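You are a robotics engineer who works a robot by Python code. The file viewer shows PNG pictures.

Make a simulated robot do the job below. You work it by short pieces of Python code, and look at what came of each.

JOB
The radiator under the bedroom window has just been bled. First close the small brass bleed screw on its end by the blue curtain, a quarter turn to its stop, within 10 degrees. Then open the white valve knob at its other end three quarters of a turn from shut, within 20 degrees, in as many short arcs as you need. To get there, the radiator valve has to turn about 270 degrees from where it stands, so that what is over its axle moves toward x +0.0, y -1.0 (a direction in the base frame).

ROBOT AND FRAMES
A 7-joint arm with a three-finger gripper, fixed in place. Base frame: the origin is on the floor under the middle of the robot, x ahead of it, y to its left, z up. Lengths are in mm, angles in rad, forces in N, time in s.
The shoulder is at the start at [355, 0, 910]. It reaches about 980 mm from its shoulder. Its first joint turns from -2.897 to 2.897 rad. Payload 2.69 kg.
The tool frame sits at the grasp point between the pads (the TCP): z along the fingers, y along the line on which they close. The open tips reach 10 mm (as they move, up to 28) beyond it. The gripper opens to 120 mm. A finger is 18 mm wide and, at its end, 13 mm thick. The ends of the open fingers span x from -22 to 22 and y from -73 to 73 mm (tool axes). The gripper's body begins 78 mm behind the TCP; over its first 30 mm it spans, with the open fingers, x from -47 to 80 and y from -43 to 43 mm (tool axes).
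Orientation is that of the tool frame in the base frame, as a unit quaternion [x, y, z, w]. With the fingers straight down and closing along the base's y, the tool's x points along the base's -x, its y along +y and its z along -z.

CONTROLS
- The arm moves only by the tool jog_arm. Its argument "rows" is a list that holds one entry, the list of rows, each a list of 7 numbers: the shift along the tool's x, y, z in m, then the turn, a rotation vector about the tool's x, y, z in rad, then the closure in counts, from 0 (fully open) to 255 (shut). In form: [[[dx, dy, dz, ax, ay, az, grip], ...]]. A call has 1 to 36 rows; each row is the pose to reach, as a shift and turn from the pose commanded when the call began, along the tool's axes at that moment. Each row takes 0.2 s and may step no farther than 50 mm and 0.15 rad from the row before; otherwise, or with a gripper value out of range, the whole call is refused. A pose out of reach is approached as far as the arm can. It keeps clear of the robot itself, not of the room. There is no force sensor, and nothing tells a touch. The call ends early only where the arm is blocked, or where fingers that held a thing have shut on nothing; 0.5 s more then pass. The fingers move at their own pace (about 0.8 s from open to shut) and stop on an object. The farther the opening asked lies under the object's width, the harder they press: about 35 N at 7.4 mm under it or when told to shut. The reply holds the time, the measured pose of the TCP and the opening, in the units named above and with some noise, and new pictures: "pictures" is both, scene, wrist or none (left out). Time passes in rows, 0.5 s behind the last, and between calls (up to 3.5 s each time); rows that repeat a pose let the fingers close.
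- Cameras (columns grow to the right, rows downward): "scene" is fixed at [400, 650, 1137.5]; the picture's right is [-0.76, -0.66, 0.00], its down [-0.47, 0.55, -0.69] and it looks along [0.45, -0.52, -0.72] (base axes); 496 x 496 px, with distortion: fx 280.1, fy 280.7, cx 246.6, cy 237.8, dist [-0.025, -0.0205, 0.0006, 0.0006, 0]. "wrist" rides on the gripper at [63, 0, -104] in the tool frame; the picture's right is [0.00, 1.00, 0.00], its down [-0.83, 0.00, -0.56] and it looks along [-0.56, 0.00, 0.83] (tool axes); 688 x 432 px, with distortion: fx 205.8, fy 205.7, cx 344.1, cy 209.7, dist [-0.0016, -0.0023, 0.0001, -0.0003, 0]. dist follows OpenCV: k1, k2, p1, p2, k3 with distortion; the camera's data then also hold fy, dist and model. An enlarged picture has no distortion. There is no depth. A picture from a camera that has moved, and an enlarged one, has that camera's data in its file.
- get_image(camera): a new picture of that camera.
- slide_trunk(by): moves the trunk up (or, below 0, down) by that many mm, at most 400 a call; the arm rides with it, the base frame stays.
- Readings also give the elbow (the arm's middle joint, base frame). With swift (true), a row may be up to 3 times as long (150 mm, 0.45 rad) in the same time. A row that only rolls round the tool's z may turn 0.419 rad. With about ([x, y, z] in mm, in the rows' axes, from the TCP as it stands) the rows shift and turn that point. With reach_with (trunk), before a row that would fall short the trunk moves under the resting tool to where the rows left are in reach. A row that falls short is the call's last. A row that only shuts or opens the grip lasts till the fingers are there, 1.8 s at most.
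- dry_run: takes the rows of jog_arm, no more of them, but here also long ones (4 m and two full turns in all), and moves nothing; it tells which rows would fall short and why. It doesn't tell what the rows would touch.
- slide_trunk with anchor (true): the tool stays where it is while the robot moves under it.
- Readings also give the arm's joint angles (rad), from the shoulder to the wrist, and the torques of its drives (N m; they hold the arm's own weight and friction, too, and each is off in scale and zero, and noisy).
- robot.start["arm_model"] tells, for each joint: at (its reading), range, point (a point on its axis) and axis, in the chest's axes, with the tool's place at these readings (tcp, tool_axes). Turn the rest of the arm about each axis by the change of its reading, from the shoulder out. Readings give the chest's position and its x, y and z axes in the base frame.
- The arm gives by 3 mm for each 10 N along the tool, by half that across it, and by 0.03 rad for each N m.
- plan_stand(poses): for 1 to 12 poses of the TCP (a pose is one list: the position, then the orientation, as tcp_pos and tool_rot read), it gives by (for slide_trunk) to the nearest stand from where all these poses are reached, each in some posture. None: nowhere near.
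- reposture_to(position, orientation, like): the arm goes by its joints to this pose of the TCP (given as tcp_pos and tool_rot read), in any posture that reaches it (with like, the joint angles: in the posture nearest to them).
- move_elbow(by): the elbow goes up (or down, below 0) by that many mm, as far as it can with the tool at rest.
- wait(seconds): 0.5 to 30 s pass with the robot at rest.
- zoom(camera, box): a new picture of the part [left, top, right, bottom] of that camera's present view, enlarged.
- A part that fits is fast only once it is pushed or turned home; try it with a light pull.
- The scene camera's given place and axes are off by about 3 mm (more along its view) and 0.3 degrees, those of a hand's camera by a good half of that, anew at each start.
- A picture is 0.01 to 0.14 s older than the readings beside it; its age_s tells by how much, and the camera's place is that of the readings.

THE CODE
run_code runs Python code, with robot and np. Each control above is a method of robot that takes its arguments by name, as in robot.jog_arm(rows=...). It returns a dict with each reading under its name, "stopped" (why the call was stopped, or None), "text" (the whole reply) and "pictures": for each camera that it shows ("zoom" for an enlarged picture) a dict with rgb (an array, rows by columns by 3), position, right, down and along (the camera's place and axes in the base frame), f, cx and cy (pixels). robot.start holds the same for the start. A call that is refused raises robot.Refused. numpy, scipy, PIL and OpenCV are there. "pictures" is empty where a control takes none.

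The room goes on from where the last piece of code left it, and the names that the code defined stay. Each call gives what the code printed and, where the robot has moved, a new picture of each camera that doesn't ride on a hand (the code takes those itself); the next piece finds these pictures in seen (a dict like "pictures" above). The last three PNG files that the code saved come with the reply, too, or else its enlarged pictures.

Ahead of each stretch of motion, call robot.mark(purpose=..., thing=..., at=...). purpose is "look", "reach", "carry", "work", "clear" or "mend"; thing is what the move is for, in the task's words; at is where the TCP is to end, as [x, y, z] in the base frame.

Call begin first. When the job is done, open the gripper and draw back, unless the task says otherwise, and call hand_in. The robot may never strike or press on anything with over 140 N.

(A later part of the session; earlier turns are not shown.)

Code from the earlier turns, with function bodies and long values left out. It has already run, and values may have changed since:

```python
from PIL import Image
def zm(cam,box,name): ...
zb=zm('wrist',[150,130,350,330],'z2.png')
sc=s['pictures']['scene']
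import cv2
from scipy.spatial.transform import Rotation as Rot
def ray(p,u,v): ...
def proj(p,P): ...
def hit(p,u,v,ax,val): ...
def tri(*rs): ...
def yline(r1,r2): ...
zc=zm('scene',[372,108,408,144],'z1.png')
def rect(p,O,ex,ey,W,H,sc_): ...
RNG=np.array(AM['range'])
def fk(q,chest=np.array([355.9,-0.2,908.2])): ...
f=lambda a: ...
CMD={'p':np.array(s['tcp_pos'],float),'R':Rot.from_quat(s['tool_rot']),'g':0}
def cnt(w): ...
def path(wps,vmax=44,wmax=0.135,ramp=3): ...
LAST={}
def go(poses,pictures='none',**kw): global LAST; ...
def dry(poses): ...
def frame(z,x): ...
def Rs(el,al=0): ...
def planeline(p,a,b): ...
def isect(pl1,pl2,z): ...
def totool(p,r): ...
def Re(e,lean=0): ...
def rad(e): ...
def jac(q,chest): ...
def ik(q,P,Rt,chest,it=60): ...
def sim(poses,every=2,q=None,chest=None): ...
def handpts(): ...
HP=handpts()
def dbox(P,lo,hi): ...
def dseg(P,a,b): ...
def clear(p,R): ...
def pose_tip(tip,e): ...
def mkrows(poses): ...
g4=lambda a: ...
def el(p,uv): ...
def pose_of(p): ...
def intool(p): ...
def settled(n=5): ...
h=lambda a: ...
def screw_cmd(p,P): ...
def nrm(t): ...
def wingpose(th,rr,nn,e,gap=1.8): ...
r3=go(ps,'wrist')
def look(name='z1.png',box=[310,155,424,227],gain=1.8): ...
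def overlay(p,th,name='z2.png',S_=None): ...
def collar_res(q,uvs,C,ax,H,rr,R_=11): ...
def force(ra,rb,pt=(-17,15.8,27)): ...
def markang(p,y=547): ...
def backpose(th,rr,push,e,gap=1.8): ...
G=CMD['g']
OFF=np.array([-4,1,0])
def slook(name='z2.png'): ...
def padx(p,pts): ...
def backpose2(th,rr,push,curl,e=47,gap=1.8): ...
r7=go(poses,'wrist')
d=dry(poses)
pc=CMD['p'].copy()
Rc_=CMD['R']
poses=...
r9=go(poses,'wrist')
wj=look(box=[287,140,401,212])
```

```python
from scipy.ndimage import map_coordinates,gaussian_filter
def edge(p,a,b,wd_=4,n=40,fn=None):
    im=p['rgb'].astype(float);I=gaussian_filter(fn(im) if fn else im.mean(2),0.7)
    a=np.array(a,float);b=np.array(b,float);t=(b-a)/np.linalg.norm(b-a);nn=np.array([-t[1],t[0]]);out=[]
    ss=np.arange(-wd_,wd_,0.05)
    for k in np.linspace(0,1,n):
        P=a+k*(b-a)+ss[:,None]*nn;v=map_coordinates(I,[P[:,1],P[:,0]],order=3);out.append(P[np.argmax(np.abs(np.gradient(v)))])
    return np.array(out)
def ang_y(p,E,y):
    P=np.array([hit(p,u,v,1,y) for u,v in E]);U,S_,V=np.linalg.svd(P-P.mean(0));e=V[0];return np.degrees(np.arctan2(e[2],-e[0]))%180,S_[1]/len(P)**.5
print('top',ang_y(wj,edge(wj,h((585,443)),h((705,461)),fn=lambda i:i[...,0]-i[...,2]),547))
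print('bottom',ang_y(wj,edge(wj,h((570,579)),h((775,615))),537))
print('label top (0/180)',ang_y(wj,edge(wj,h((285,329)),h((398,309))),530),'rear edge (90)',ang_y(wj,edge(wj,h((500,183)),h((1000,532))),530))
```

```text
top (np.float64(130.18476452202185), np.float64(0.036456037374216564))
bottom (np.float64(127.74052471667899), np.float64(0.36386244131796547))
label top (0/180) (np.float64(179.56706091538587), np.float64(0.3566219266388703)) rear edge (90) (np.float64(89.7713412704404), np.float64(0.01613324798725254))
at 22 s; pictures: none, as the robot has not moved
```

```python
pE,RE=backpose(133,7,0,60.5)
poses=[(pE+RE.apply(d),RE,g) for d,g in[([2.5,3,-28],215),([1.5,1,-17],255),([0.5,0,-8],255),([0,0,-2],255)]]
poses+=[(*backpose(135,7,pu,60.5),255) for pu in (2,5.5,8.5)]
for p,R,g in poses:print(p.round(1),clear(p+OFF,R))
robot.mark(purpose='work',thing='brass bleed screw',at=[float(x) for x in poses[-1][0]])
r10=go(poses,'wrist');print(force(r9,r10,(-17,13,27)))
pc=CMD['p'].copy();Rc_=CMD['R']
poses=[(*backpose(135,7,1,60.5),255)]+[(pE+RE.apply(d),RE,g) for d,g in[([0.5,0,-9],255),([1.5,2,-20],225),([2,4,-30],190),([2,6,-36],cnt(45))]]
robot.mark(purpose='clear',thing='brass bleed screw',at=[float(x) for x in poses[-1][0]])
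r11=go(poses,'wrist');wk=look(box=[287,140,401,212]);print(markang(wk))
```

```text
[691.  560.9 679.7] {'rad': 8, 'sill': 64, 'wall': 56, 'curt': 11}
[694.7 559.9 669.1] {'rad': 7, 'sill': 66, 'wall': 52, 'curt': 11}
[698.2 558.9 660.8] {'rad': 6, 'sill': 67, 'wall': 48, 'curt': 12}
[701.2 558.4 655.6] {'rad': 5, 'sill': 67, 'wall': 45, 'curt': 13}
[703.8 558.4 652.3] {'rad': 5, 'sill': 66, 'wall': 43, 'curt': 13}
[706.3 558.4 649.8] {'rad': 5, 'sill': 65, 'wall': 40, 'curt': 14}
[708.4 558.4 647.7] {'rad': 5, 'sill': 64, 'wall': 38, 'curt': 15}
time_s: 23.8
tcp_pos: [701.7, 560.6, 651.8]
tool_rot: [0.684, 0.684, 0.177, 0.183]
gripper_width: 0.1
joint angles: [-0.654, 1.23, 0.939, 1.436, -1.606, 1.243, -2.646]
joint torques: [4.16, -24.13, 3.58, -6.24, -1.68, 0.09, -0.02]
elbow: [633.7, 255.1, 1020.0]
joints allow a turn about the tool's z of: [5.585, -0.349]
trunk travel left (down, up): [-206.0, 380.0]
chest position: [355.1, 0.9, 909.0]
chest axes: [[1.0, 0.0, -0.0009], [0.0, 1.0, -0.001], [0.0009, 0.001, 1.0]]
stopped None | err mm [-6.716  2.2    4.076] deg [-0.47   0.013 -0.124]
(array([-7.521, -2.146,  7.046]), array([-2.198, -3.045, -9.834]), array([-0.288, -0.036, -0.288, -0.197,  0.021,  0.016, -0.06 ]))
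time_s: 25.2
tcp_pos: [686.3, 561.9, 689.5]
tool_rot: [0.682, 0.686, 0.18, 0.179]
gripper_width: 45.4
joint angles: [-0.648, 1.171, 0.983, 1.471, -1.567, 1.281, -2.653]
joint torques: [0.27, -26.87, 7.45, -4.81, -0.67, 0.48, 0.06]
elbow: [631.1, 250.9, 1041.3]
joints allow a turn about the tool's z of: [5.585, -0.349]
trunk travel left (down, up): [-206.0, 380.0]
chest position: [355.6, 1.2, 908.5]
chest axes: [[1.0, 0.0, -0.0013], [0.0, 1.0, -0.0013], [0.0013, 0.0013, 1.0]]
stopped None | err mm [-3.352  1.5    1.384] deg [-0.004  0.091  0.334]
(array([724.244, 547.   , 634.661]), np.float64(133.13440899112797), 324)
at 25 s; pictures: scene, z1.png
```

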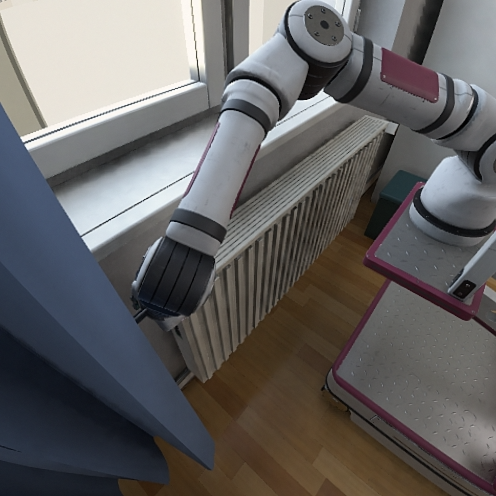

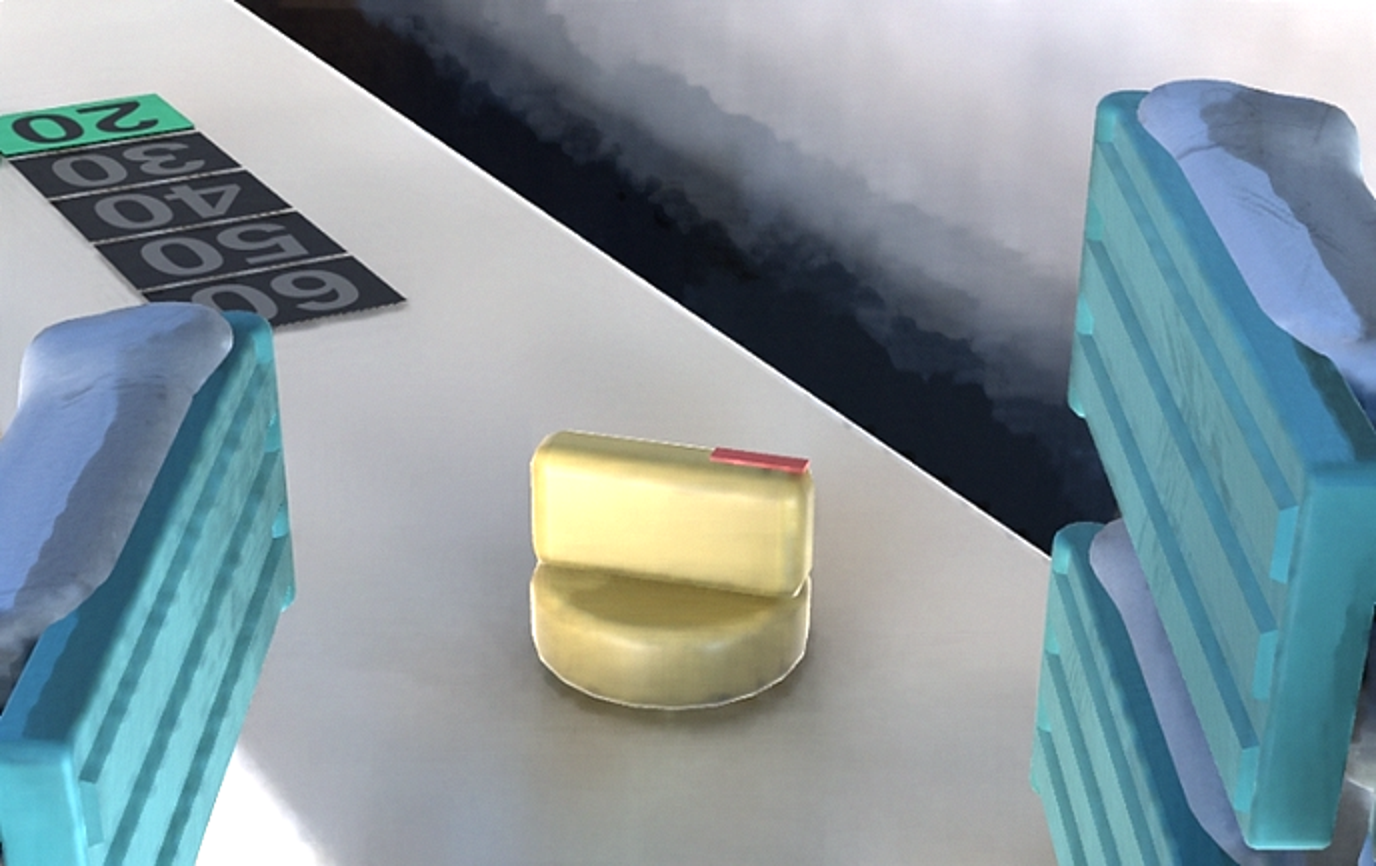

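```python
print('wing',ang_y(wk,edge(wk,h((575,432)),h((700,447)),fn=lambda i:i[...,0]-i[...,2]),547))
print('pipe',[hit(zb,*a,0,722).round() for a in[(385,112),(320,200),(258,292)]],'rad end',hit(zb,421,81,0,677).round(),hit(zb,276,320,0,680).round())
for y in(-540,-550,-560):print(y,[hit(zc,*a,1,y).round() for a in [(352,228),(288,361),(178,325)]])
zk=zm('scene',[372,108,410,146],'z1.png')
Image.fromarray(zk['rgb']).crop((110,100,400,390)).resize((1160,1160),Image.BICUBIC).save('z1.png')
K=np.array([660,-560,635.])
def Rk(phi): return Rot.from_rotvec([np.radians(phi),0,0])*frame([1,0,0],[0,0,1])
for phi in(0,-180):
    print('phi',phi)
    Rm=Rot.from_rotvec([0,np.radians(70),0])*Rk(-90+(phi+90)*0.4)
    ps=path([([690,540,750],Re(65),G),([675,440,790],Re(70),G),([690,0,800],Rm,G),([620,-400,720],Rot.from_rotvec([0,np.radians(30),0])*Rk(-90+(phi+90)*0.8),G),(K-[90,0,0],Rk(phi),G)])
    print(len(ps));sim(ps+[(K,Rk(phi),G)],4)
```

```text
wing (np.float64(134.75138688159572), np.float64(0.05215100882646064))
pipe [array([ 722., -556.,  213.]), array([ 722., -561.,  454.]), array([ 722., -558.,  596.])] rad end [ 677. -495.  189.] [ 680. -495.  660.]
-540 [array([ 649., -540.,  668.]), array([ 652., -540.,  623.]), array([ 689., -540.,  624.])]
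-550 [array([ 651., -550.,  664.]), array([ 654., -550.,  619.]), array([ 691., -550.,  619.])]
-560 [array([ 653., -560.,  660.]), array([ 656., -560.,  614.]), array([ 693., -560.,  615.])]
phi 0
31
1 [-0.62  1.15  1.    1.48 -1.54  1.28 -2.67] 0.0 elbow [ 633.  242. 1050.] wrist [578. 558. 909.]
5 [-0.28  0.92  1.21  1.82 -1.32  1.25 -2.73] 0.0 elbow [ 652.  126. 1137.] wrist [ 594.  447. 1010.]
9 [ 0.24  0.7   1.41  2.28 -1.28  1.06 -2.53] 0.0 elbow [ 612.  -21. 1208.] wrist [ 591.  278. 1027.]
13 [ 0.96  0.65  1.67  2.54 -1.33  0.88 -2.58] 0.0 elbow [ 521. -169. 1224.] wrist [ 605.  108. 1028.]
17 [ 1.64  0.86  1.73  2.57 -1.55  0.78 -2.77] 0.0943 elbow [ 371. -294. 1170.] wrist [ 606.  -82. 1022.]
21 [ 2.13  0.96  1.41  2.56 -1.86  0.3  -3.  ] 0.0 elbow [ 213. -294. 1129.] wrist [ 505. -241.  945.]
25 [ 2.16  1.03  0.94  2.22 -2.04 -0.29 -2.98] 0.0 elbow [ 187. -305. 1093.] wrist [ 423. -389.  848.]
29 [ 2.06  1.42  0.69  1.57 -2.22 -0.95 -2.68] 0.0 elbow [ 190. -355.  941.] wrist [ 347. -530.  681.]
32 [ 1.9   1.58  0.75  1.34 -2.17 -0.99 -2.6 ] 0.0 elbow [ 251. -377.  878.] wrist [ 425. -560.  635.]
phi -180
31
1 [-0.62  1.15  1.    1.48 -1.54  1.28 -2.67] 0.0 elbow [ 633.  242. 1050.] wrist [578. 558. 909.]
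5 [-0.28  0.92  1.21  1.82 -1.32  1.25 -2.73] 0.0 elbow [ 652.  126. 1137.] wrist [ 594.  447. 1010.]
9 [ 0.25  0.74  1.45  2.28 -1.31  1.1  -2.96] 0.0 elbow [ 624.  -27. 1197.] wrist [ 591.  278. 1027.]
13 [ 0.64  1.65  2.07  2.54 -1.55  2.01 -3.  ] 0.3745 elbow [ 690. -206.  899.] wrist [ 605.  109. 1028.]
17 [ 1.49  1.3   1.88  2.57 -1.61  1.33 -3.  ] 1.2459 elbow [ 423. -368. 1028.] wrist [ 610.  -73. 1019.]
21 [ 2.01  0.64  1.18  2.57 -2.86  0.28 -3.  ] 0.8644 elbow [ 282. -236. 1216.] wrist [ 508. -239.  948.]
25 [ 2.29  1.33  1.26  2.02 -2.86 -0.49 -3.  ] 1.6811 elbow [ 131. -312.  992.] wrist [ 425. -452.  866.]
29 [ 1.97  1.82  1.52  0.75 -2.86 -1.77 -3.  ] 1.9842 elbow [ 243. -364.  813.] wrist [ 331. -693.  735.]
32 [ 1.75  1.9   1.5   0.55 -2.86 -1.62 -3.  ] 2.1329 elbow [ 327. -370.  782.] wrist [ 419. -689.  671.]
at 25 s; pictures: z1.png
```

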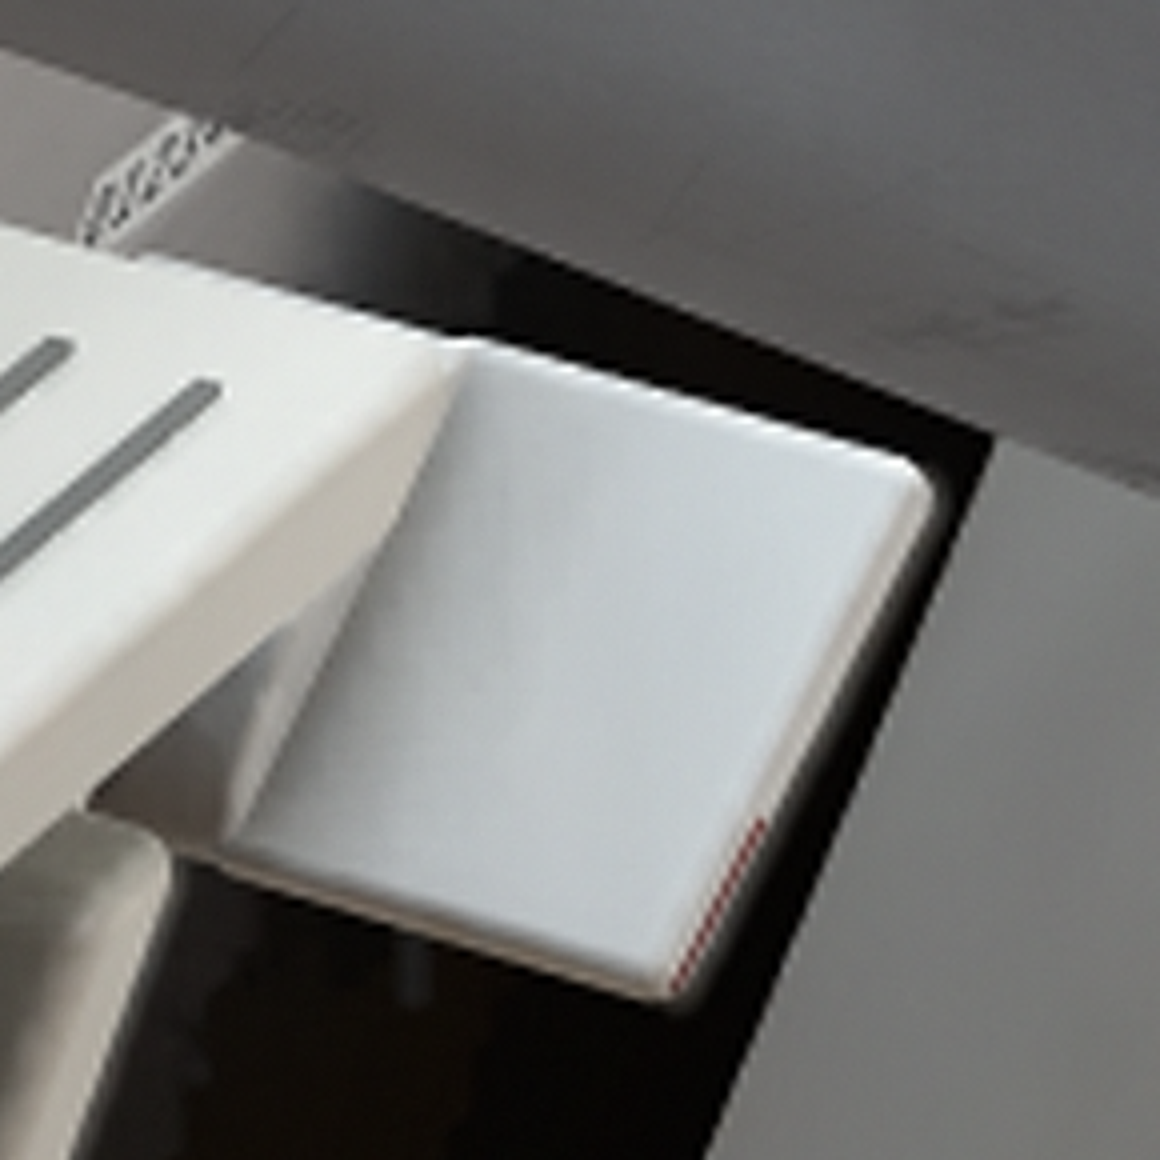

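```python
k4=lambda a:(110+(a[0]+.5)/4-.5,100+(a[1]+.5)/4-.5)
for x in(650,653,656):print(x,[hit(zk,*k4(a),0,x).round() for a in[(915,465),(655,985),(800,740)]])
def Rep(e,phi): return Rot.from_rotvec([0,np.radians(e),0])*Rk(phi)
K=np.array([655,-558,630.])
def transit(phi,mid):
    g=cnt(50)
    return path([([686,552,745],Rep(66,-90),g),([668,430,800],Rep(76,mid[0]),g),([672,0,815],Rep(85,mid[1]),g),([628,-380,745],Rep(42,mid[2]),g),(K-[85,0,0],Rep(0,phi),g)],vmax=48,wmax=0.145)
for phi,mid in[(45,(-85,-35,15)),(45,(-80,-20,30)),(-135,(-85,-50,-80))]:
    ps=transit(phi,mid);print(phi,len(ps))
    C=[clear(p+OFF,R) for p,R,g in ps];print({k:min(c[k] for c in C) for k in C[0]},[c['rad'] for c in C[:6]])
    tail=[(K,Rk(phi),150),(K,Rk(phi+135),150),(K,Rk(phi+272),150)]
    sim(ps+tail[:1],4)
    dry(ps[len(ps)%2+1::2]+tail)
```

```text
650 [array([ 650., -544.,  666.]), array([ 650., -527.,  629.]), array([ 650., -543.,  644.])]
653 [array([ 653., -559.,  660.]), array([ 653., -541.,  623.]), array([ 653., -557.,  638.])]
656 [array([ 656., -573.,  655.]), array([ 656., -555.,  617.]), array([ 656., -572.,  632.])]
45 30
{'rad': 11, 'sill': 39, 'wall': 53, 'curt': 11} [11, 25, 58, 79, 91, 99]
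1 [-0.63  1.16  1.01  1.47 -1.53  1.29 -2.68] 0.0 elbow [ 633.  243. 1050.] wrist [578. 560. 912.]
5 [-0.23  0.93  1.27  1.81 -1.23  1.26 -2.73] 0.0 elbow [ 659.  111. 1136.] wrist [ 610.  439. 1026.]
9 [ 0.38  0.73  1.51  2.24 -1.08  1.09 -2.54] 0.0 elbow [ 614.  -60. 1201.] wrist [ 620.  256. 1051.]
13 [ 1.11  0.77  1.74  2.44 -1.02  1.05 -2.6 ] 0.0 elbow [ 508. -223. 1196.] wrist [ 646.   66. 1053.]
17 [ 1.81  1.01  1.77  2.52 -1.25  0.94 -2.73] 0.0 elbow [ 314. -325. 1127.] wrist [ 594. -141. 1026.]
21 [ 2.24  1.36  1.59  2.36 -1.43  0.75 -2.96] 0.0 elbow [ 147. -323.  993.] wrist [ 495. -321.  951.]
25 [ 2.39  2.06  1.76  1.97 -1.41  1.02 -3.  ] 0.3124 elbow [ 126. -266.  732.] wrist [ 393. -467.  836.]
29 [ 2.35  2.06  1.93  1.59 -1.11  1.   -3.  ] 0.4707 elbow [ 133. -275.  738.] wrist [ 305. -565.  831.]
31 [ 2.15  2.06  1.98  1.54 -1.13  0.88 -3.  ] 0.3976 elbow [ 190. -313.  739.] wrist [ 395. -578.  837.]
would fall short: row 12, 13, 14, 15, 16, 17, 18 (row 12: joint 7 at its end (1 is at the shoulder); short by 69.0 mm and 0.244 rad; another posture of the arm reaches the last pose; with reach_with the robot looks for a place from which the rows are in reach)
45 29
{'rad': 11, 'sill': 39, 'wall': 47, 'curt': 11} [11, 25, 58, 79, 91, 99]
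1 [-0.63  1.16  1.01  1.47 -1.53  1.29 -2.68] 0.0 elbow [ 633.  243. 1050.] wrist [578. 560. 912.]
5 [-0.23  0.92  1.26  1.81 -1.22  1.26 -2.65] 0.0 elbow [ 658.  110. 1137.] wrist [ 610.  439. 1027.]
9 [ 0.38  0.71  1.5   2.24 -1.06  1.08 -2.39] 0.0 elbow [ 608.  -58. 1206.] wrist [ 620.  255. 1050.]
13 [ 1.13  0.73  1.72  2.44 -0.99  1.01 -2.4 ] 0.0 elbow [ 499. -215. 1206.] wrist [ 646.   63. 1053.]
17 [ 1.84  0.96  1.75  2.52 -1.23  0.88 -2.5 ] 0.0 elbow [ 308. -313. 1142.] wrist [ 592. -145. 1026.]
21 [ 2.25  1.31  1.55  2.36 -1.4   0.68 -2.71] 0.0 elbow [ 148. -318. 1011.] wrist [ 492. -325.  950.]
25 [ 2.42  2.06  1.72  1.93 -1.34  0.94 -3.  ] 0.2219 elbow [ 119. -259.  731.] wrist [ 381. -475.  815.]
29 [ 2.33  2.06  1.96  1.56 -1.09  1.   -3.  ] 0.4691 elbow [ 137. -278.  739.] wrist [ 301. -572.  835.]
30 [ 2.15  2.06  1.98  1.54 -1.13  0.88 -3.  ] 0.3976 elbow [ 190. -313.  739.] wrist [ 395. -578.  837.]
would fall short: row 12, 13, 14, 15, 16, 17 (row 12: joint 2, 7 at its end (1 is at the shoulder); short by 46.0 mm and 0.192 rad; another posture of the arm reaches the last pose; with reach_with the robot looks for a place from which the rows are in reach)
-135 32
{'rad': 11, 'sill': 39, 'wall': 58, 'curt': 11} [11, 25, 58, 79, 91, 99]
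1 [-0.63  1.16  1.01  1.47 -1.53  1.29 -2.68] 0.0 elbow [ 633.  243. 1050.] wrist [578. 560. 911.]
5 [-0.23  0.93  1.27  1.81 -1.23  1.26 -2.73] 0.0 elbow [ 659.  111. 1136.] wrist [ 610.  440. 1026.]
9 [ 0.38  0.75  1.53  2.24 -1.09  1.11 -2.63] 0.0 elbow [ 617.  -63. 1197.] wrist [ 620.  255. 1052.]
13 [ 1.1   0.82  1.76  2.44 -1.04  1.1  -2.8 ] 0.0 elbow [ 516. -233. 1183.] wrist [ 646.   66. 1054.]
17 [ 1.49  1.67  2.08  2.56 -1.5   1.81 -3.  ] 0.1344 elbow [ 421. -387.  890.] wrist [ 593. -113. 1024.]
21 [ 2.22  1.11  1.46  2.43 -1.57  0.51 -3.  ] 1.1072 elbow [ 171. -303. 1080.] wrist [ 496. -298.  950.]
25 [ 2.41  2.04  1.69  2.08 -1.57  0.91 -3.  ] 2.2535 elbow [ 118. -263.  738.] wrist [ 409. -432.  834.]
29 [ 2.48  2.06  1.9   1.95 -1.44  0.68 -3.  ] 2.797 elbow [ 100. -245.  737.] wrist [ 322. -476.  877.]
33 [ 2.16  2.06  2.06  1.86 -1.45  0.65 -3.  ] 2.9429 elbow [ 187. -313.  742.] wrist [ 429. -498.  915.]
would fall short: row 9, 10, 11, 12, 13, 14, 15, 16, 17, 18, 19 (row 9: joint 4, 6, 7 at its end (1 is at the shoulder); short by 66.0 mm and 0.157 rad; another posture of the arm reaches the last pose; with reach_with the robot looks for a place from which the rows are in reach)
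at 25 s; pictures: scene
```

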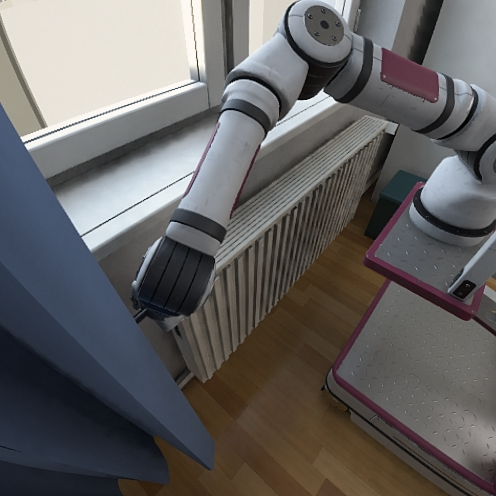

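```python
def Rel(e,phi,yaw=0): return Rot.from_rotvec([0,0,np.radians(yaw)])*Rep(e,phi)
def transit(x):
    g=cnt(50)
    return path([([686,552,745],Rep(64,-90),g),([680,420,810],Rel(x[0],x[1]),g),([x[2],0,x[3]],Rel(x[4],x[5],x[6]),g),([x[7],-380,x[8]],Rel(x[9],x[10],x[11]),g),(K-[85,0,0],Rep(0,45),g)],vmax=48,wmax=0.145)
def evalp(ps):
    q=np.array(LAST['joint angles']);ch=np.array(LAST['chest position']);Q=[q];E=0
    for p,R,g in ps+[(K,Rk(45),0)]:
        q,e=ik(q,p,R,ch,12);Q.append(q);E=max(E,e)
        if E>0.01:return None
    Q=np.array(Q);mg=np.minimum(Q-RNG[:,0],RNG[:,1]-Q).min()
    return Q,mg
rng=np.random.default_rng(0);res=[]
import time;t0=time.time()
while time.time()-t0<40:
    x=[rng.uniform(60,72),rng.uniform(-85,-65),rng.uniform(670,720),rng.uniform(860,940),rng.uniform(58,78),rng.uniform(-50,0),rng.uniform(-35,0),rng.uniform(610,670),rng.uniform(730,820),rng.uniform(10,35),rng.uniform(15,45),rng.uniform(-20,0)]
    ps=transit(x);r_=evalp(ps)
    if r_ is None:continue
    Q,mg=r_;cl=min(min(clear(p+OFF,R).values()) for p,R,g in ps[4:])
    res.append((len(ps),round(mg,2),cl,np.abs(np.diff(Q,axis=0)).max().round(2),np.abs(np.diff(Q,axis=0)).sum().round(1),Q[-1].round(2),np.round(x)))
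print(len(res))
good=sorted([r_ for r_ in res if r_[1]>0.03 and r_[2]>=30],key=lambda r_:r_[4]+0.3*r_[0]+3*r_[5][6])
for r_ in good[:8]:print(r_)
```

```text
48
at 25 s; pictures: none, as the robot has not moved
```

```python
for r_ in sorted(res,key=lambda r_:(-r_[1],r_[4]))[:10]:print(r_)
b=sorted(res,key=lambda r_:(-r_[1],r_[4]))[0];ps=transit(b[-1]);sim(ps,2);print([clear(p+OFF,R) for p,R,g in ps[::3]])
print('window frame', [hit(sc,*a,2,818).round() for a in[(1048/3,172/3),(140/3,540/3),(1160/3,192/3),(245/3,708/3)]])
```

```text
(31, np.float64(0.12), 14, np.float64(0.52), np.float64(17.5), array([ 1.93,  1.61,  0.78,  1.34, -2.22, -0.97, -1.8 ]), array([ 63., -70., 719., 919.,  76., -15., -31., 670., 805.,  33.,  43., -14.]))
(30, np.float64(0.05), 18, np.float64(0.4), np.float64(16.6), array([ 1.96,  1.64,  0.84,  1.34, -2.3 , -0.93, -1.76]), array([ 61., -68., 719., 873.,  72., -10.,  -2., 661., 797.,  29.,  38., -18.]))
(30, np.float64(0.05), 22, np.float64(0.55), np.float64(17.2), array([ 1.93,  1.6 ,  0.77,  1.34, -2.21, -0.98, -1.81]), array([ 67., -72., 713., 901.,  73.,  -7., -11., 651., 782.,  32.,  39., -16.]))
(30, np.float64(0.05), 20, np.float64(0.49), np.float64(17.8), array([ 1.93,  1.61,  0.78,  1.34, -2.22, -0.97, -1.8 ]), array([ 63., -83., 718., 914.,  73., -36., -29., 648., 789.,  28.,  36., -14.]))
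(30, np.float64(0.05), 27, np.float64(0.67), np.float64(18.3), array([ 1.92,  1.6 ,  0.76,  1.34, -2.2 , -0.98, -1.81]), array([ 68., -72., 684., 911.,  76., -38., -27., 659., 760.,  33.,  39., -18.]))
(30, np.float64(0.04), 9, np.float64(0.38), np.float64(16.4), array([ 1.99,  1.67,  0.89,  1.34, -2.38, -0.9 , -1.72]), array([ 62., -85., 720., 881.,  77., -25.,  -6., 663., 743.,  26.,  30., -17.]))
(30, np.float64(0.04), 8, np.float64(0.58), np.float64(16.7), array([ 1.91,  1.59,  0.74,  1.34, -2.17, -1.  , -1.82]), array([ 69., -75., 720., 895.,  67., -38., -24., 668., 737.,  34.,  36., -12.]))
(29, np.float64(0.04), 12, np.float64(0.53), np.float64(17.3), array([ 1.92,  1.59,  0.75,  1.34, -2.19, -0.98, -1.81]), array([ 62., -66., 710., 899.,  74., -20., -12., 665., 736.,  31.,  26., -13.]))
(30, np.float64(0.04), 21, np.float64(0.53), np.float64(17.8), array([ 1.89,  1.57,  0.69,  1.34, -2.12, -1.03, -1.85]), array([ 62., -72., 716., 915.,  73., -34., -35., 652., 733.,  35.,  20., -11.]))
(32, np.float64(0.04), 21, np.float64(0.5), np.float64(18.2), array([ 1.94,  1.61,  0.79,  1.34, -2.24, -0.96, -1.79]), array([ 61., -79., 716., 898.,  76., -27.,  -9., 639., 794.,  18.,  42., -15.]))
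1 [-0.63  1.15  1.    1.47 -1.54  1.29 -2.68] 0.0 elbow [ 632.  244. 1050.] wrist [576. 560. 911.]
3 [-0.52  1.02  1.1   1.58 -1.42  1.32 -2.63] 0.0 elbow [ 635.  202. 1101.] wrist [579. 528. 984.]
5 [-0.3   0.85  1.18  1.88 -1.38  1.25 -2.36] 0.0 elbow [ 634.  125. 1159.] wrist [ 574.  439. 1016.]
7 [-0.04  0.69  1.29  2.09 -1.28  1.18 -2.16] 0.0 elbow [ 610.   49. 1207.] wrist [ 580.  356. 1042.]
9 [ 0.3   0.54  1.44  2.2  -1.13  1.1  -2.07] 0.0 elbow [ 563.  -22. 1244.] wrist [ 596.  282. 1074.]
11 [ 0.7   0.46  1.65  2.25 -0.98  1.06 -2.05] 0.0 elbow [ 510.  -79. 1263.] wrist [ 618.  213. 1104.]
13 [ 1.06  0.49  1.84  2.26 -0.9   1.1  -2.01] 0.0 elbow [ 473. -134. 1261.] wrist [ 641.  143. 1129.]
15 [ 1.32  0.57  1.92  2.24 -0.87  1.15 -1.96] 0.0 elbow [ 440. -184. 1247.] wrist [ 663.   65. 1145.]
17 [ 1.63  0.69  2.    2.31 -0.99  1.09 -1.9 ] 0.0 elbow [ 375. -238. 1223.] wrist [ 644.  -31. 1138.]
19 [ 1.91  0.85  1.98  2.41 -1.24  0.92 -1.86] 0.0 elbow [ 294. -279. 1180.] wrist [ 600. -127. 1105.]
21 [ 2.09  1.02  1.84  2.45 -1.52  0.75 -1.81] 0.0 elbow [ 224. -302. 1125.] wrist [ 555. -213. 1054.]
23 [ 2.21  1.22  1.65  2.41 -1.83  0.6  -1.75] 0.0 elbow [ 166. -316. 1047.] wrist [ 509. -289.  987.]
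25 [ 2.32  1.43  1.46  2.29 -1.96  0.38 -1.89] 0.0 elbow [ 119. -310.  961.] wrist [ 460. -361.  903.]
27 [ 2.17  1.21  0.92  2.02 -1.91 -0.45 -2.01] 0.0 elbow [ 167. -325. 1027.] wrist [ 405. -444.  800.]
29 [ 2.09  1.42  0.74  1.62 -2.18 -0.88 -1.85] 0.0 elbow [ 181. -351.  939.] wrist [ 356. -521.  687.]
31 [ 2.05  1.57  0.7   1.35 -2.27 -1.09 -1.78] 0.0 elbow [ 197. -359.  883.] wrist [ 335. -558.  630.]
[{'rad': 11, 'sill': 53, 'wall': 58, 'curt': 11}, {'rad': 76, 'sill': 27, 'wall': 62, 'curt': 86}, {'rad': 113, 'sill': 24, 'wall': 59, 'curt': 214}, {'rad': 157, 'sill': 40, 'wall': 51, 'curt': 321}, {'rad': 193, 'sill': 60, 'wall': 30, 'curt': 427}, {'rad': 209, 'sill': 68, 'wall': 13, 'curt': 553}, {'rad': 183, 'sill': 55, 'wall': 38, 'curt': 694}, {'rad': 133, 'sill': 32, 'wall': 51, 'curt': 820}, {'rad': 64, 'sill': 52, 'wall': 87, 'curt': 934}, {'rad': 42, 'sill': 128, 'wall': 145, 'curt': 1067}, {'rad': 79, 'sill': 200, 'wall': 191, 'curt': 1135}]
window frame [array([ 976., -699.,  818.]), array([1013.,  561.,  818.]), array([ 816., -718.,  818.]), array([804., 589., 818.])]
at 25 s; pictures: none, as the robot has not moved
```

```python
def clear(p,R):
    P=R.apply(HP)+p
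    return dict(rad=round(dbox(P,(673,-520,150),(777,532,678))),sill=round(dbox(P,(750,-760,785),(1000,760,825))),
      wall=round(min(dbox(P,(785,-2000,0),(1100,2000,825)),dbox(P,(785,690,0),(1100,2000,3000)),dbox(P,(785,-2000,0),(1100,-690,3000)),900-P[:,0].max())),
      curt=round(min(dseg(P,(559,624),(506,674)),dseg(P,(506,674),(620,690)),dseg(P,(620,690),(694,720)))))
def transit(x):
    g=cnt(50)
    return path([([684,552,745],Rep(62,-90),g),([x[12],420,825],Rel(x[0],x[1]),g),([x[2],0,x[3]],Rel(x[4],x[5],x[6]),g),([x[7],-380,x[8]],Rel(x[9],x[10],x[11]),g),(K-[85,0,0],Rep(0,45),g)],vmax=48,wmax=0.145)
res=[];t0=time.time()
while time.time()-t0<45:
    x=np.round([rng.uniform(52,66),rng.uniform(-85,-65),rng.uniform(700,800),rng.uniform(900,980),rng.uniform(40,70),rng.uniform(-40,0),rng.uniform(-25,5),rng.uniform(620,670),rng.uniform(760,840),rng.uniform(10,35),rng.uniform(15,40),rng.uniform(-25,0),rng.uniform(660,690)])
    ps=transit(x);cl=min(min(clear(p+OFF,R).values()) for p,R,g in ps[3:])
    if cl<32:continue
    r_=evalp(ps)
    if r_ is None:continue
    Q,mg=r_
    res.append((len(ps),round(mg,2),cl,np.abs(np.diff(Q,axis=0)).max().round(2),np.abs(np.diff(Q,axis=0)).sum().round(1),Q[-1].round(2),x))
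print(len(res))
good=sorted([r_ for r_ in res if r_[1]>0.05],key=lambda r_:r_[4]+0.5*r_[0]+3*r_[5][6])
tail=[(K,Rk(45),150),(K,Rk(180),150),(K,Rk(320),150)]
for r_ in good[:4]:
    print(r_);ps=transit(r_[-1]);dry((ps+tail)[-36:])
```

```text
63
(32, np.float64(0.12), 32, np.float64(0.41), np.float64(15.8), array([ 1.93,  1.61,  0.78,  1.34, -2.22, -0.97, -1.8 ]), array([ 62., -80., 799., 916.,  61., -19., -21., 650., 839.,  34.,  32., -17., 667.]))
would fall short: row 32, 33, 34, 35 (row 32: joint 2, 3 at its end (1 is at the shoulder); short by 11.0 mm and 0.017 rad; another posture of the arm reaches the last pose; with reach_with the robot looks for a place from which the rows are in reach)
(31, np.float64(0.1), 39, np.float64(0.33), np.float64(16.7), array([ 1.97,  1.64,  0.84,  1.34, -2.31, -0.93, -1.76]), array([ 55., -82., 782., 943.,  67., -29., -25., 664., 825.,  26.,  25., -17., 662.]))
would fall short: row 34 (row 34: the arm is stretched; short by 1.0 mm and 3.037 rad; another posture of the arm reaches the last pose; with reach_with the robot looks for a place from which the rows are in reach)
(31, np.float64(0.11), 33, np.float64(0.34), np.float64(16.8), array([ 1.96,  1.63,  0.82,  1.34, -2.28, -0.94, -1.77]), array([ 54., -71., 797., 942.,  69.,  -8., -10., 649., 823.,  29.,  30., -16., 671.]))
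would fall short: row 34 (row 34: the arm is stretched; short by 1.0 mm and 3.054 rad; another posture of the arm reaches the last pose; with reach_with the robot looks for a place from which the rows are in reach)
(32, np.float64(0.06), 33, np.float64(0.36), np.float64(16.5), array([ 1.93,  1.61,  0.78,  1.34, -2.22, -0.97, -1.8 ]), array([ 59., -73., 762., 906.,  61.,  -1., -20., 670., 829.,  30.,  17., -15., 668.]))
would fall short: row 35 (row 35: the arm is stretched; short by 1.0 mm and 3.054 rad; another posture of the arm reaches the last pose; with reach_with the robot looks for a place from which the rows are in reach)
at 25 s; pictures: scene
```

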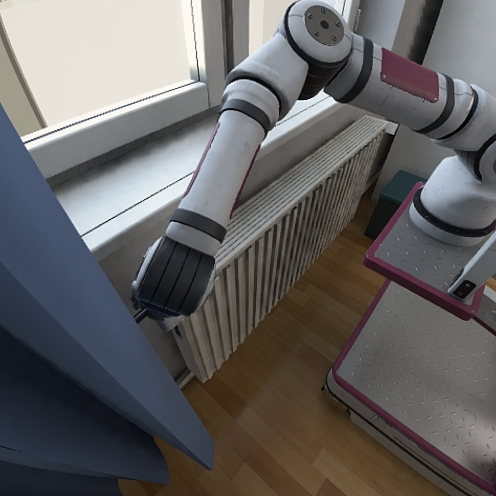

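```python
tail=[(K,Rk(a),150) for a in(45,170,235,280,320)]
for r_ in good[1:3]:
    ps=transit(r_[-1]);dry(ps+tail)
ps=transit(good[1][-1]);sim(ps,2);print(np.array([p[0] for p in ps]).round().T)
C=[clear(p+OFF,R) for p,R,g in ps];print({k:[c[k] for c in C] for k in C[0]})
```

```text
every row is in reach
every row is in reach
1 [-0.63  1.15  1.    1.48 -1.55  1.29 -2.67] 0.0 elbow [ 631.  245. 1051.] wrist [574. 560. 910.]
3 [-0.56  1.01  1.07  1.6  -1.47  1.34 -2.63] 0.0 elbow [ 626.  210. 1105.] wrist [560. 530. 979.]
5 [-0.38  0.81  1.15  1.92 -1.45  1.31 -2.43] 0.0 elbow [ 614.  145. 1170.] wrist [ 532.  446. 1012.]
7 [-0.13  0.63  1.27  2.13 -1.35  1.24 -2.26] 0.0 elbow [ 588.   69. 1221.] wrist [ 535.  365. 1042.]
9 [ 0.26  0.46  1.45  2.23 -1.21  1.12 -2.22] 0.0 elbow [ 538.   -8. 1259.] wrist [ 567.  290. 1078.]
11 [ 0.74  0.4   1.68  2.25 -1.09  1.04 -2.27] 0.0 elbow [ 489.  -70. 1274.] wrist [ 612.  216. 1112.]
13 [ 1.07  0.47  1.81  2.2  -1.04  1.07 -2.28] 0.0 elbow [ 468. -130. 1264.] wrist [ 660.  136. 1141.]
15 [ 1.29  0.56  1.82  2.14 -1.01  1.11 -2.27] 0.0 elbow [ 446. -179. 1248.] wrist [ 696.   49. 1159.]
17 [ 1.64  0.67  1.94  2.26 -1.19  0.95 -2.17] 0.0 elbow [ 374. -232. 1227.] wrist [ 661.  -51. 1141.]
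19 [ 1.92  0.81  1.93  2.39 -1.45  0.77 -2.04] 0.0 elbow [ 293. -269. 1190.] wrist [ 606. -141. 1101.]
21 [ 2.12  0.99  1.8   2.46 -1.8   0.62 -1.9 ] 0.0 elbow [ 216. -294. 1131.] wrist [ 547. -219. 1044.]
23 [ 2.26  1.27  1.64  2.46 -2.12  0.54 -1.83] 0.0 elbow [ 146. -310. 1030.] wrist [ 490. -286.  974.]
25 [ 2.38  1.44  1.44  2.32 -2.2   0.26 -1.96] 0.0 elbow [  99. -295.  955.] wrist [ 437. -359.  891.]
27 [ 2.29  1.34  1.04  2.02 -2.15 -0.38 -2.02] 0.0 elbow [ 125. -311.  982.] wrist [ 389. -444.  794.]
29 [ 2.16  1.48  0.83  1.61 -2.31 -0.83 -1.83] 0.0 elbow [ 161. -342.  919.] wrist [ 350. -522.  686.]
31 [ 2.09  1.6   0.78  1.35 -2.36 -1.05 -1.73] 0.0 elbow [ 185. -352.  870.] wrist [ 335. -558.  630.]
[[ 688.  685.  677.  669.  663.  662.  667.  677.  691.  707.  725.  743.  760.  773.  781.  783.  778.  769.  755.  740.  722.  704.  685.  666.  648.  631.
   615.  600.  585.  575.  570.]
 [ 560.  555.  530.  490.  446.  401.  356.  312.  269.  227.  184.  142.   99.   55.   10.  -37.  -85. -131. -176. -219. -261. -301. -339. -376. -410. -443.
  -473. -502. -530. -549. -558.]
 [ 704.  735.  775.  799.  816.  831.  847.  863.  879.  894.  908.  921.  931.  938.  943.  943.  939.  932.  922.  909.  893.  874.  853.  828.  800.  770.
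   737.  702.  666.  642.  630.]]
{'rad': [11, 24, 58, 83, 100, 114, 129, 144, 159, 175, 190, 203, 215, 224, 229, 231, 228, 219, 208, 193, 175, 155, 133, 108, 82, 59, 48, 53, 62, 73, 79], 'sill': [54, 45, 38, 41, 46, 46, 44, 46, 51, 55, 55, 60, 68, 77, 82, 84, 81, 72, 61, 49, 42, 39, 39, 48, 66, 85, 107, 135, 166, 189, 200], 'wall': [58, 61, 68, 76, 81, 81, 77, 73, 72, 73, 76, 74, 76, 79, 83, 84, 82, 77, 71, 66, 62, 64, 71, 82, 101, 120, 138, 156, 173, 185, 191], 'curt': [12, 16, 41, 61, 99, 142, 187, 234, 278, 313, 352, 392, 436, 481, 528, 575, 621, 665, 707, 746, 784, 820, 854, 885, 934, 985, 1029, 1069, 1103, 1125, 1135]}
at 25 s; pictures: scene
```

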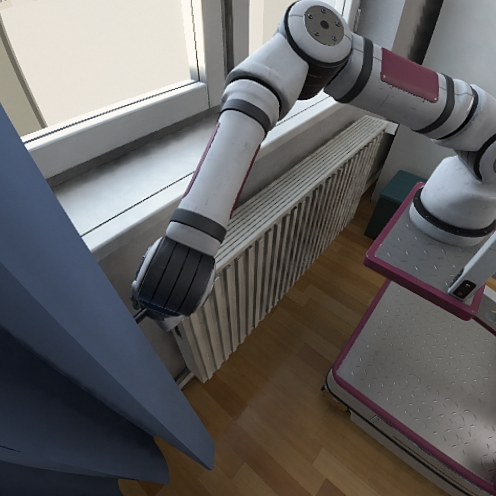

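```python
robot.mark(purpose='reach',thing='white valve knob',at=[float(x) for x in ps[-1][0]])
r12=go(ps,'both');w3=r12['pictures']['wrist']
Image.fromarray(w3['rgb']).resize((1376,864),Image.LANCZOS).save('w.png')
wl=look(box=[264,125,424,226],gain=1.0);zk2=zm('scene',[365,95,435,165],'z2.png')
```

```text
time_s: 32.7
tcp_pos: [566.6, -558.7, 631.2]
tool_rot: [0.655, -0.272, 0.651, -0.27]
gripper_width: 49.2
joint angles: [2.063, 1.56, 0.714, 1.368, -2.285, -1.08, -1.773]
joint torques: [0.76, -25.72, 7.79, -1.88, 0.93, -1.41, 0.1]
elbow: [190.1, -361.1, 884.6]
joints allow a turn about the tool's z of: [4.887, -1.571]
trunk travel left (down, up): [-206.0, 380.0]
chest position: [354.2, -1.3, 908.1]
chest axes: [[1.0, 0.0, -0.0008], [0.0, 1.0, 0.001], [0.0008, -0.001, 1.0]]
stopped None | err mm [-3.4 -0.7  1.2] deg [ 0.078  0.362 -0.026]
at 33 s; pictures: scene, w.png, z1.png, z2.png
```

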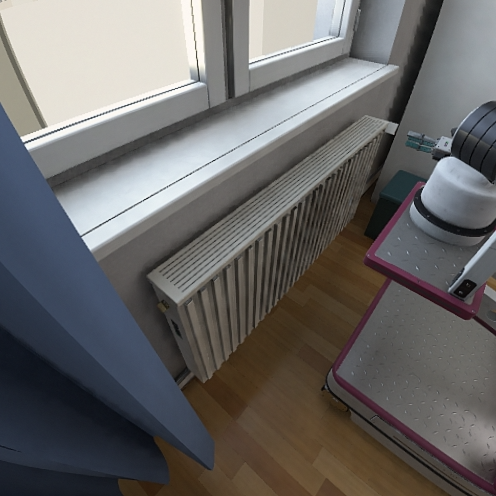

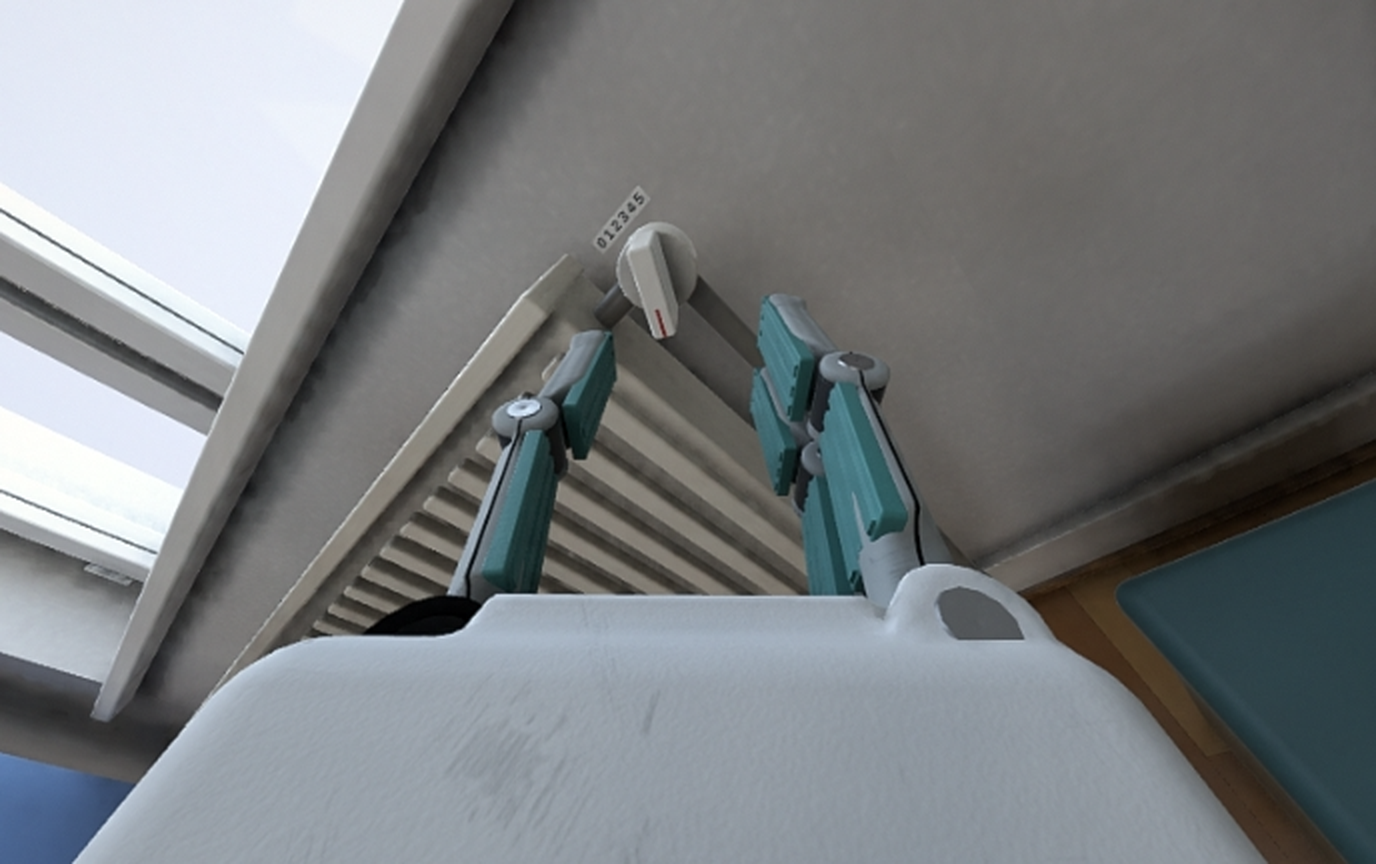

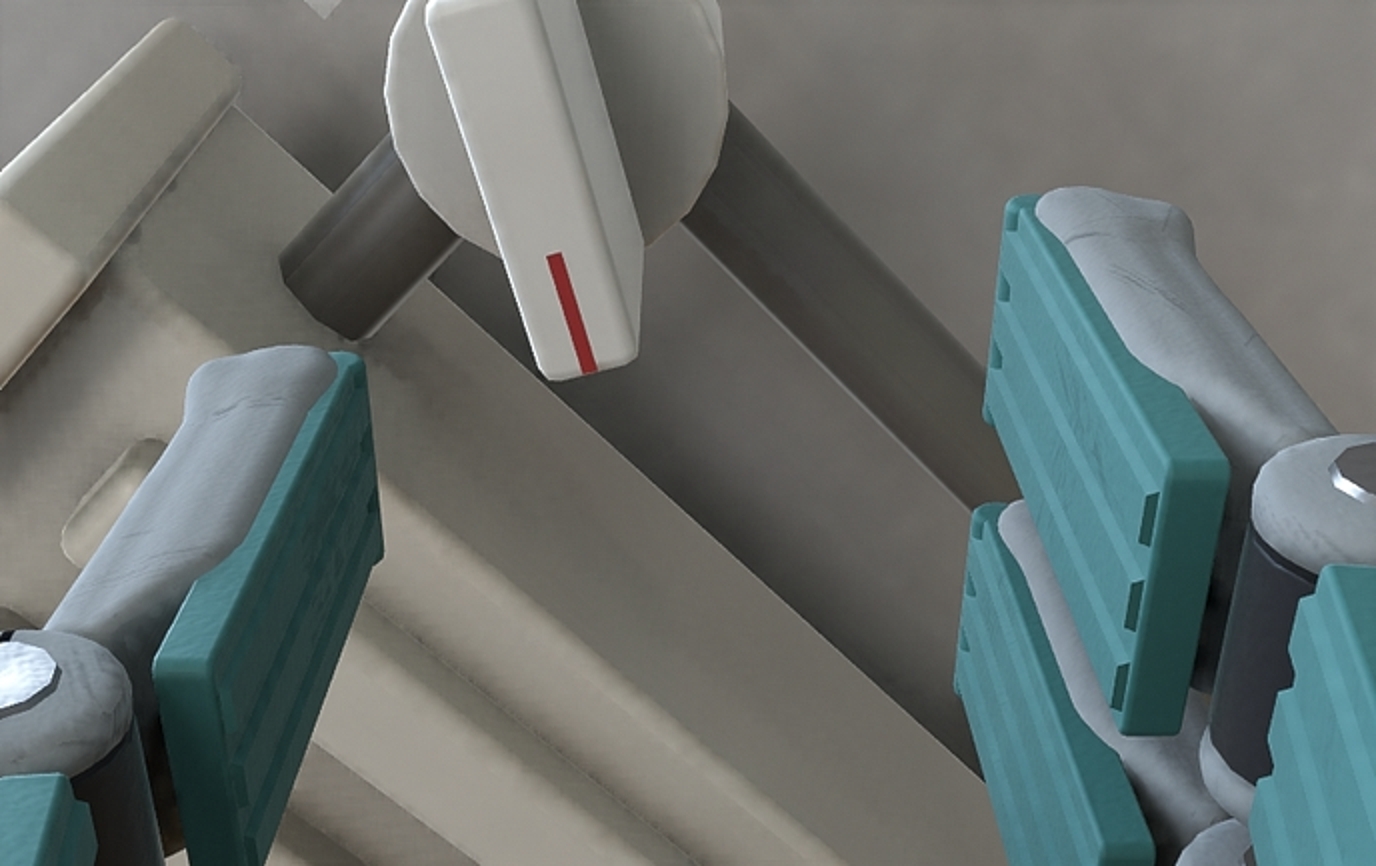

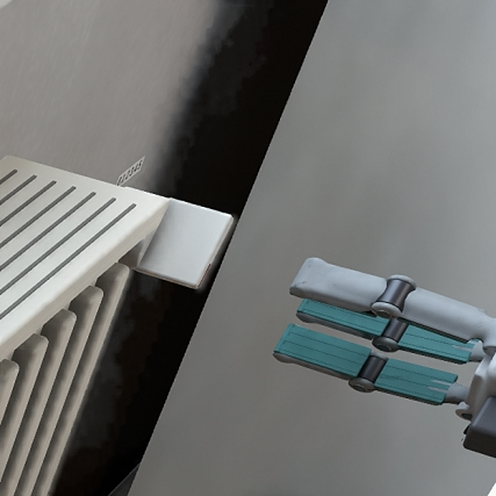

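```python
wm=look(box=[272,104,386,176],gain=1.0)
def redmask(p):
    im=p['rgb'].astype(float);m=((im[...,0]>1.6*im[...,1])&(im[...,0]>1.6*im[...,2])&(im[...,0]>60)&(im[...,2]>0.7*im[...,1])).astype('u1')
    n,lab,st,ce=cv2.connectedComponentsWithStats(m);k=1+np.argmax(st[1:,4]);vs,us=np.nonzero(lab==k);return np.c_[us,vs]
M=redmask(wm);print(M.mean(0),len(M))
print('mark',tri(ray(wm,*M.mean(0)),ray(zk,*k4((718,905)))))
Pp,Rp=pose_of(wm);print(Pp)
print('tips in scene',[proj(zk2,Pp+Rp.apply(t)).round() for t in[(-22,24.6,27.5),(-4,24.6,27.5),(4,24.6,27.5),(-9,-24.6,27.5),(9,-37.6,27.5)]], zk2['f'])
Image.fromarray(zk2['rgb']).crop((120,180,400,400)).resize((1120,880),Image.BICUBIC).save('z2.png')
```

```text
[352.277 345.546] 909
mark (array([ 651.357, -542.274,  631.76 ]), [np.float64(1.4720616269546265), np.float64(1.4720616269546918)])
[ 566.215 -556.898  630.829]
tips in scene [array([289., 347.]), array([305., 319.]), array([313., 307.]), array([305., 291.]), array([324., 252.])] 1854.8
at 33 s; pictures: z1.png, z2.png
```

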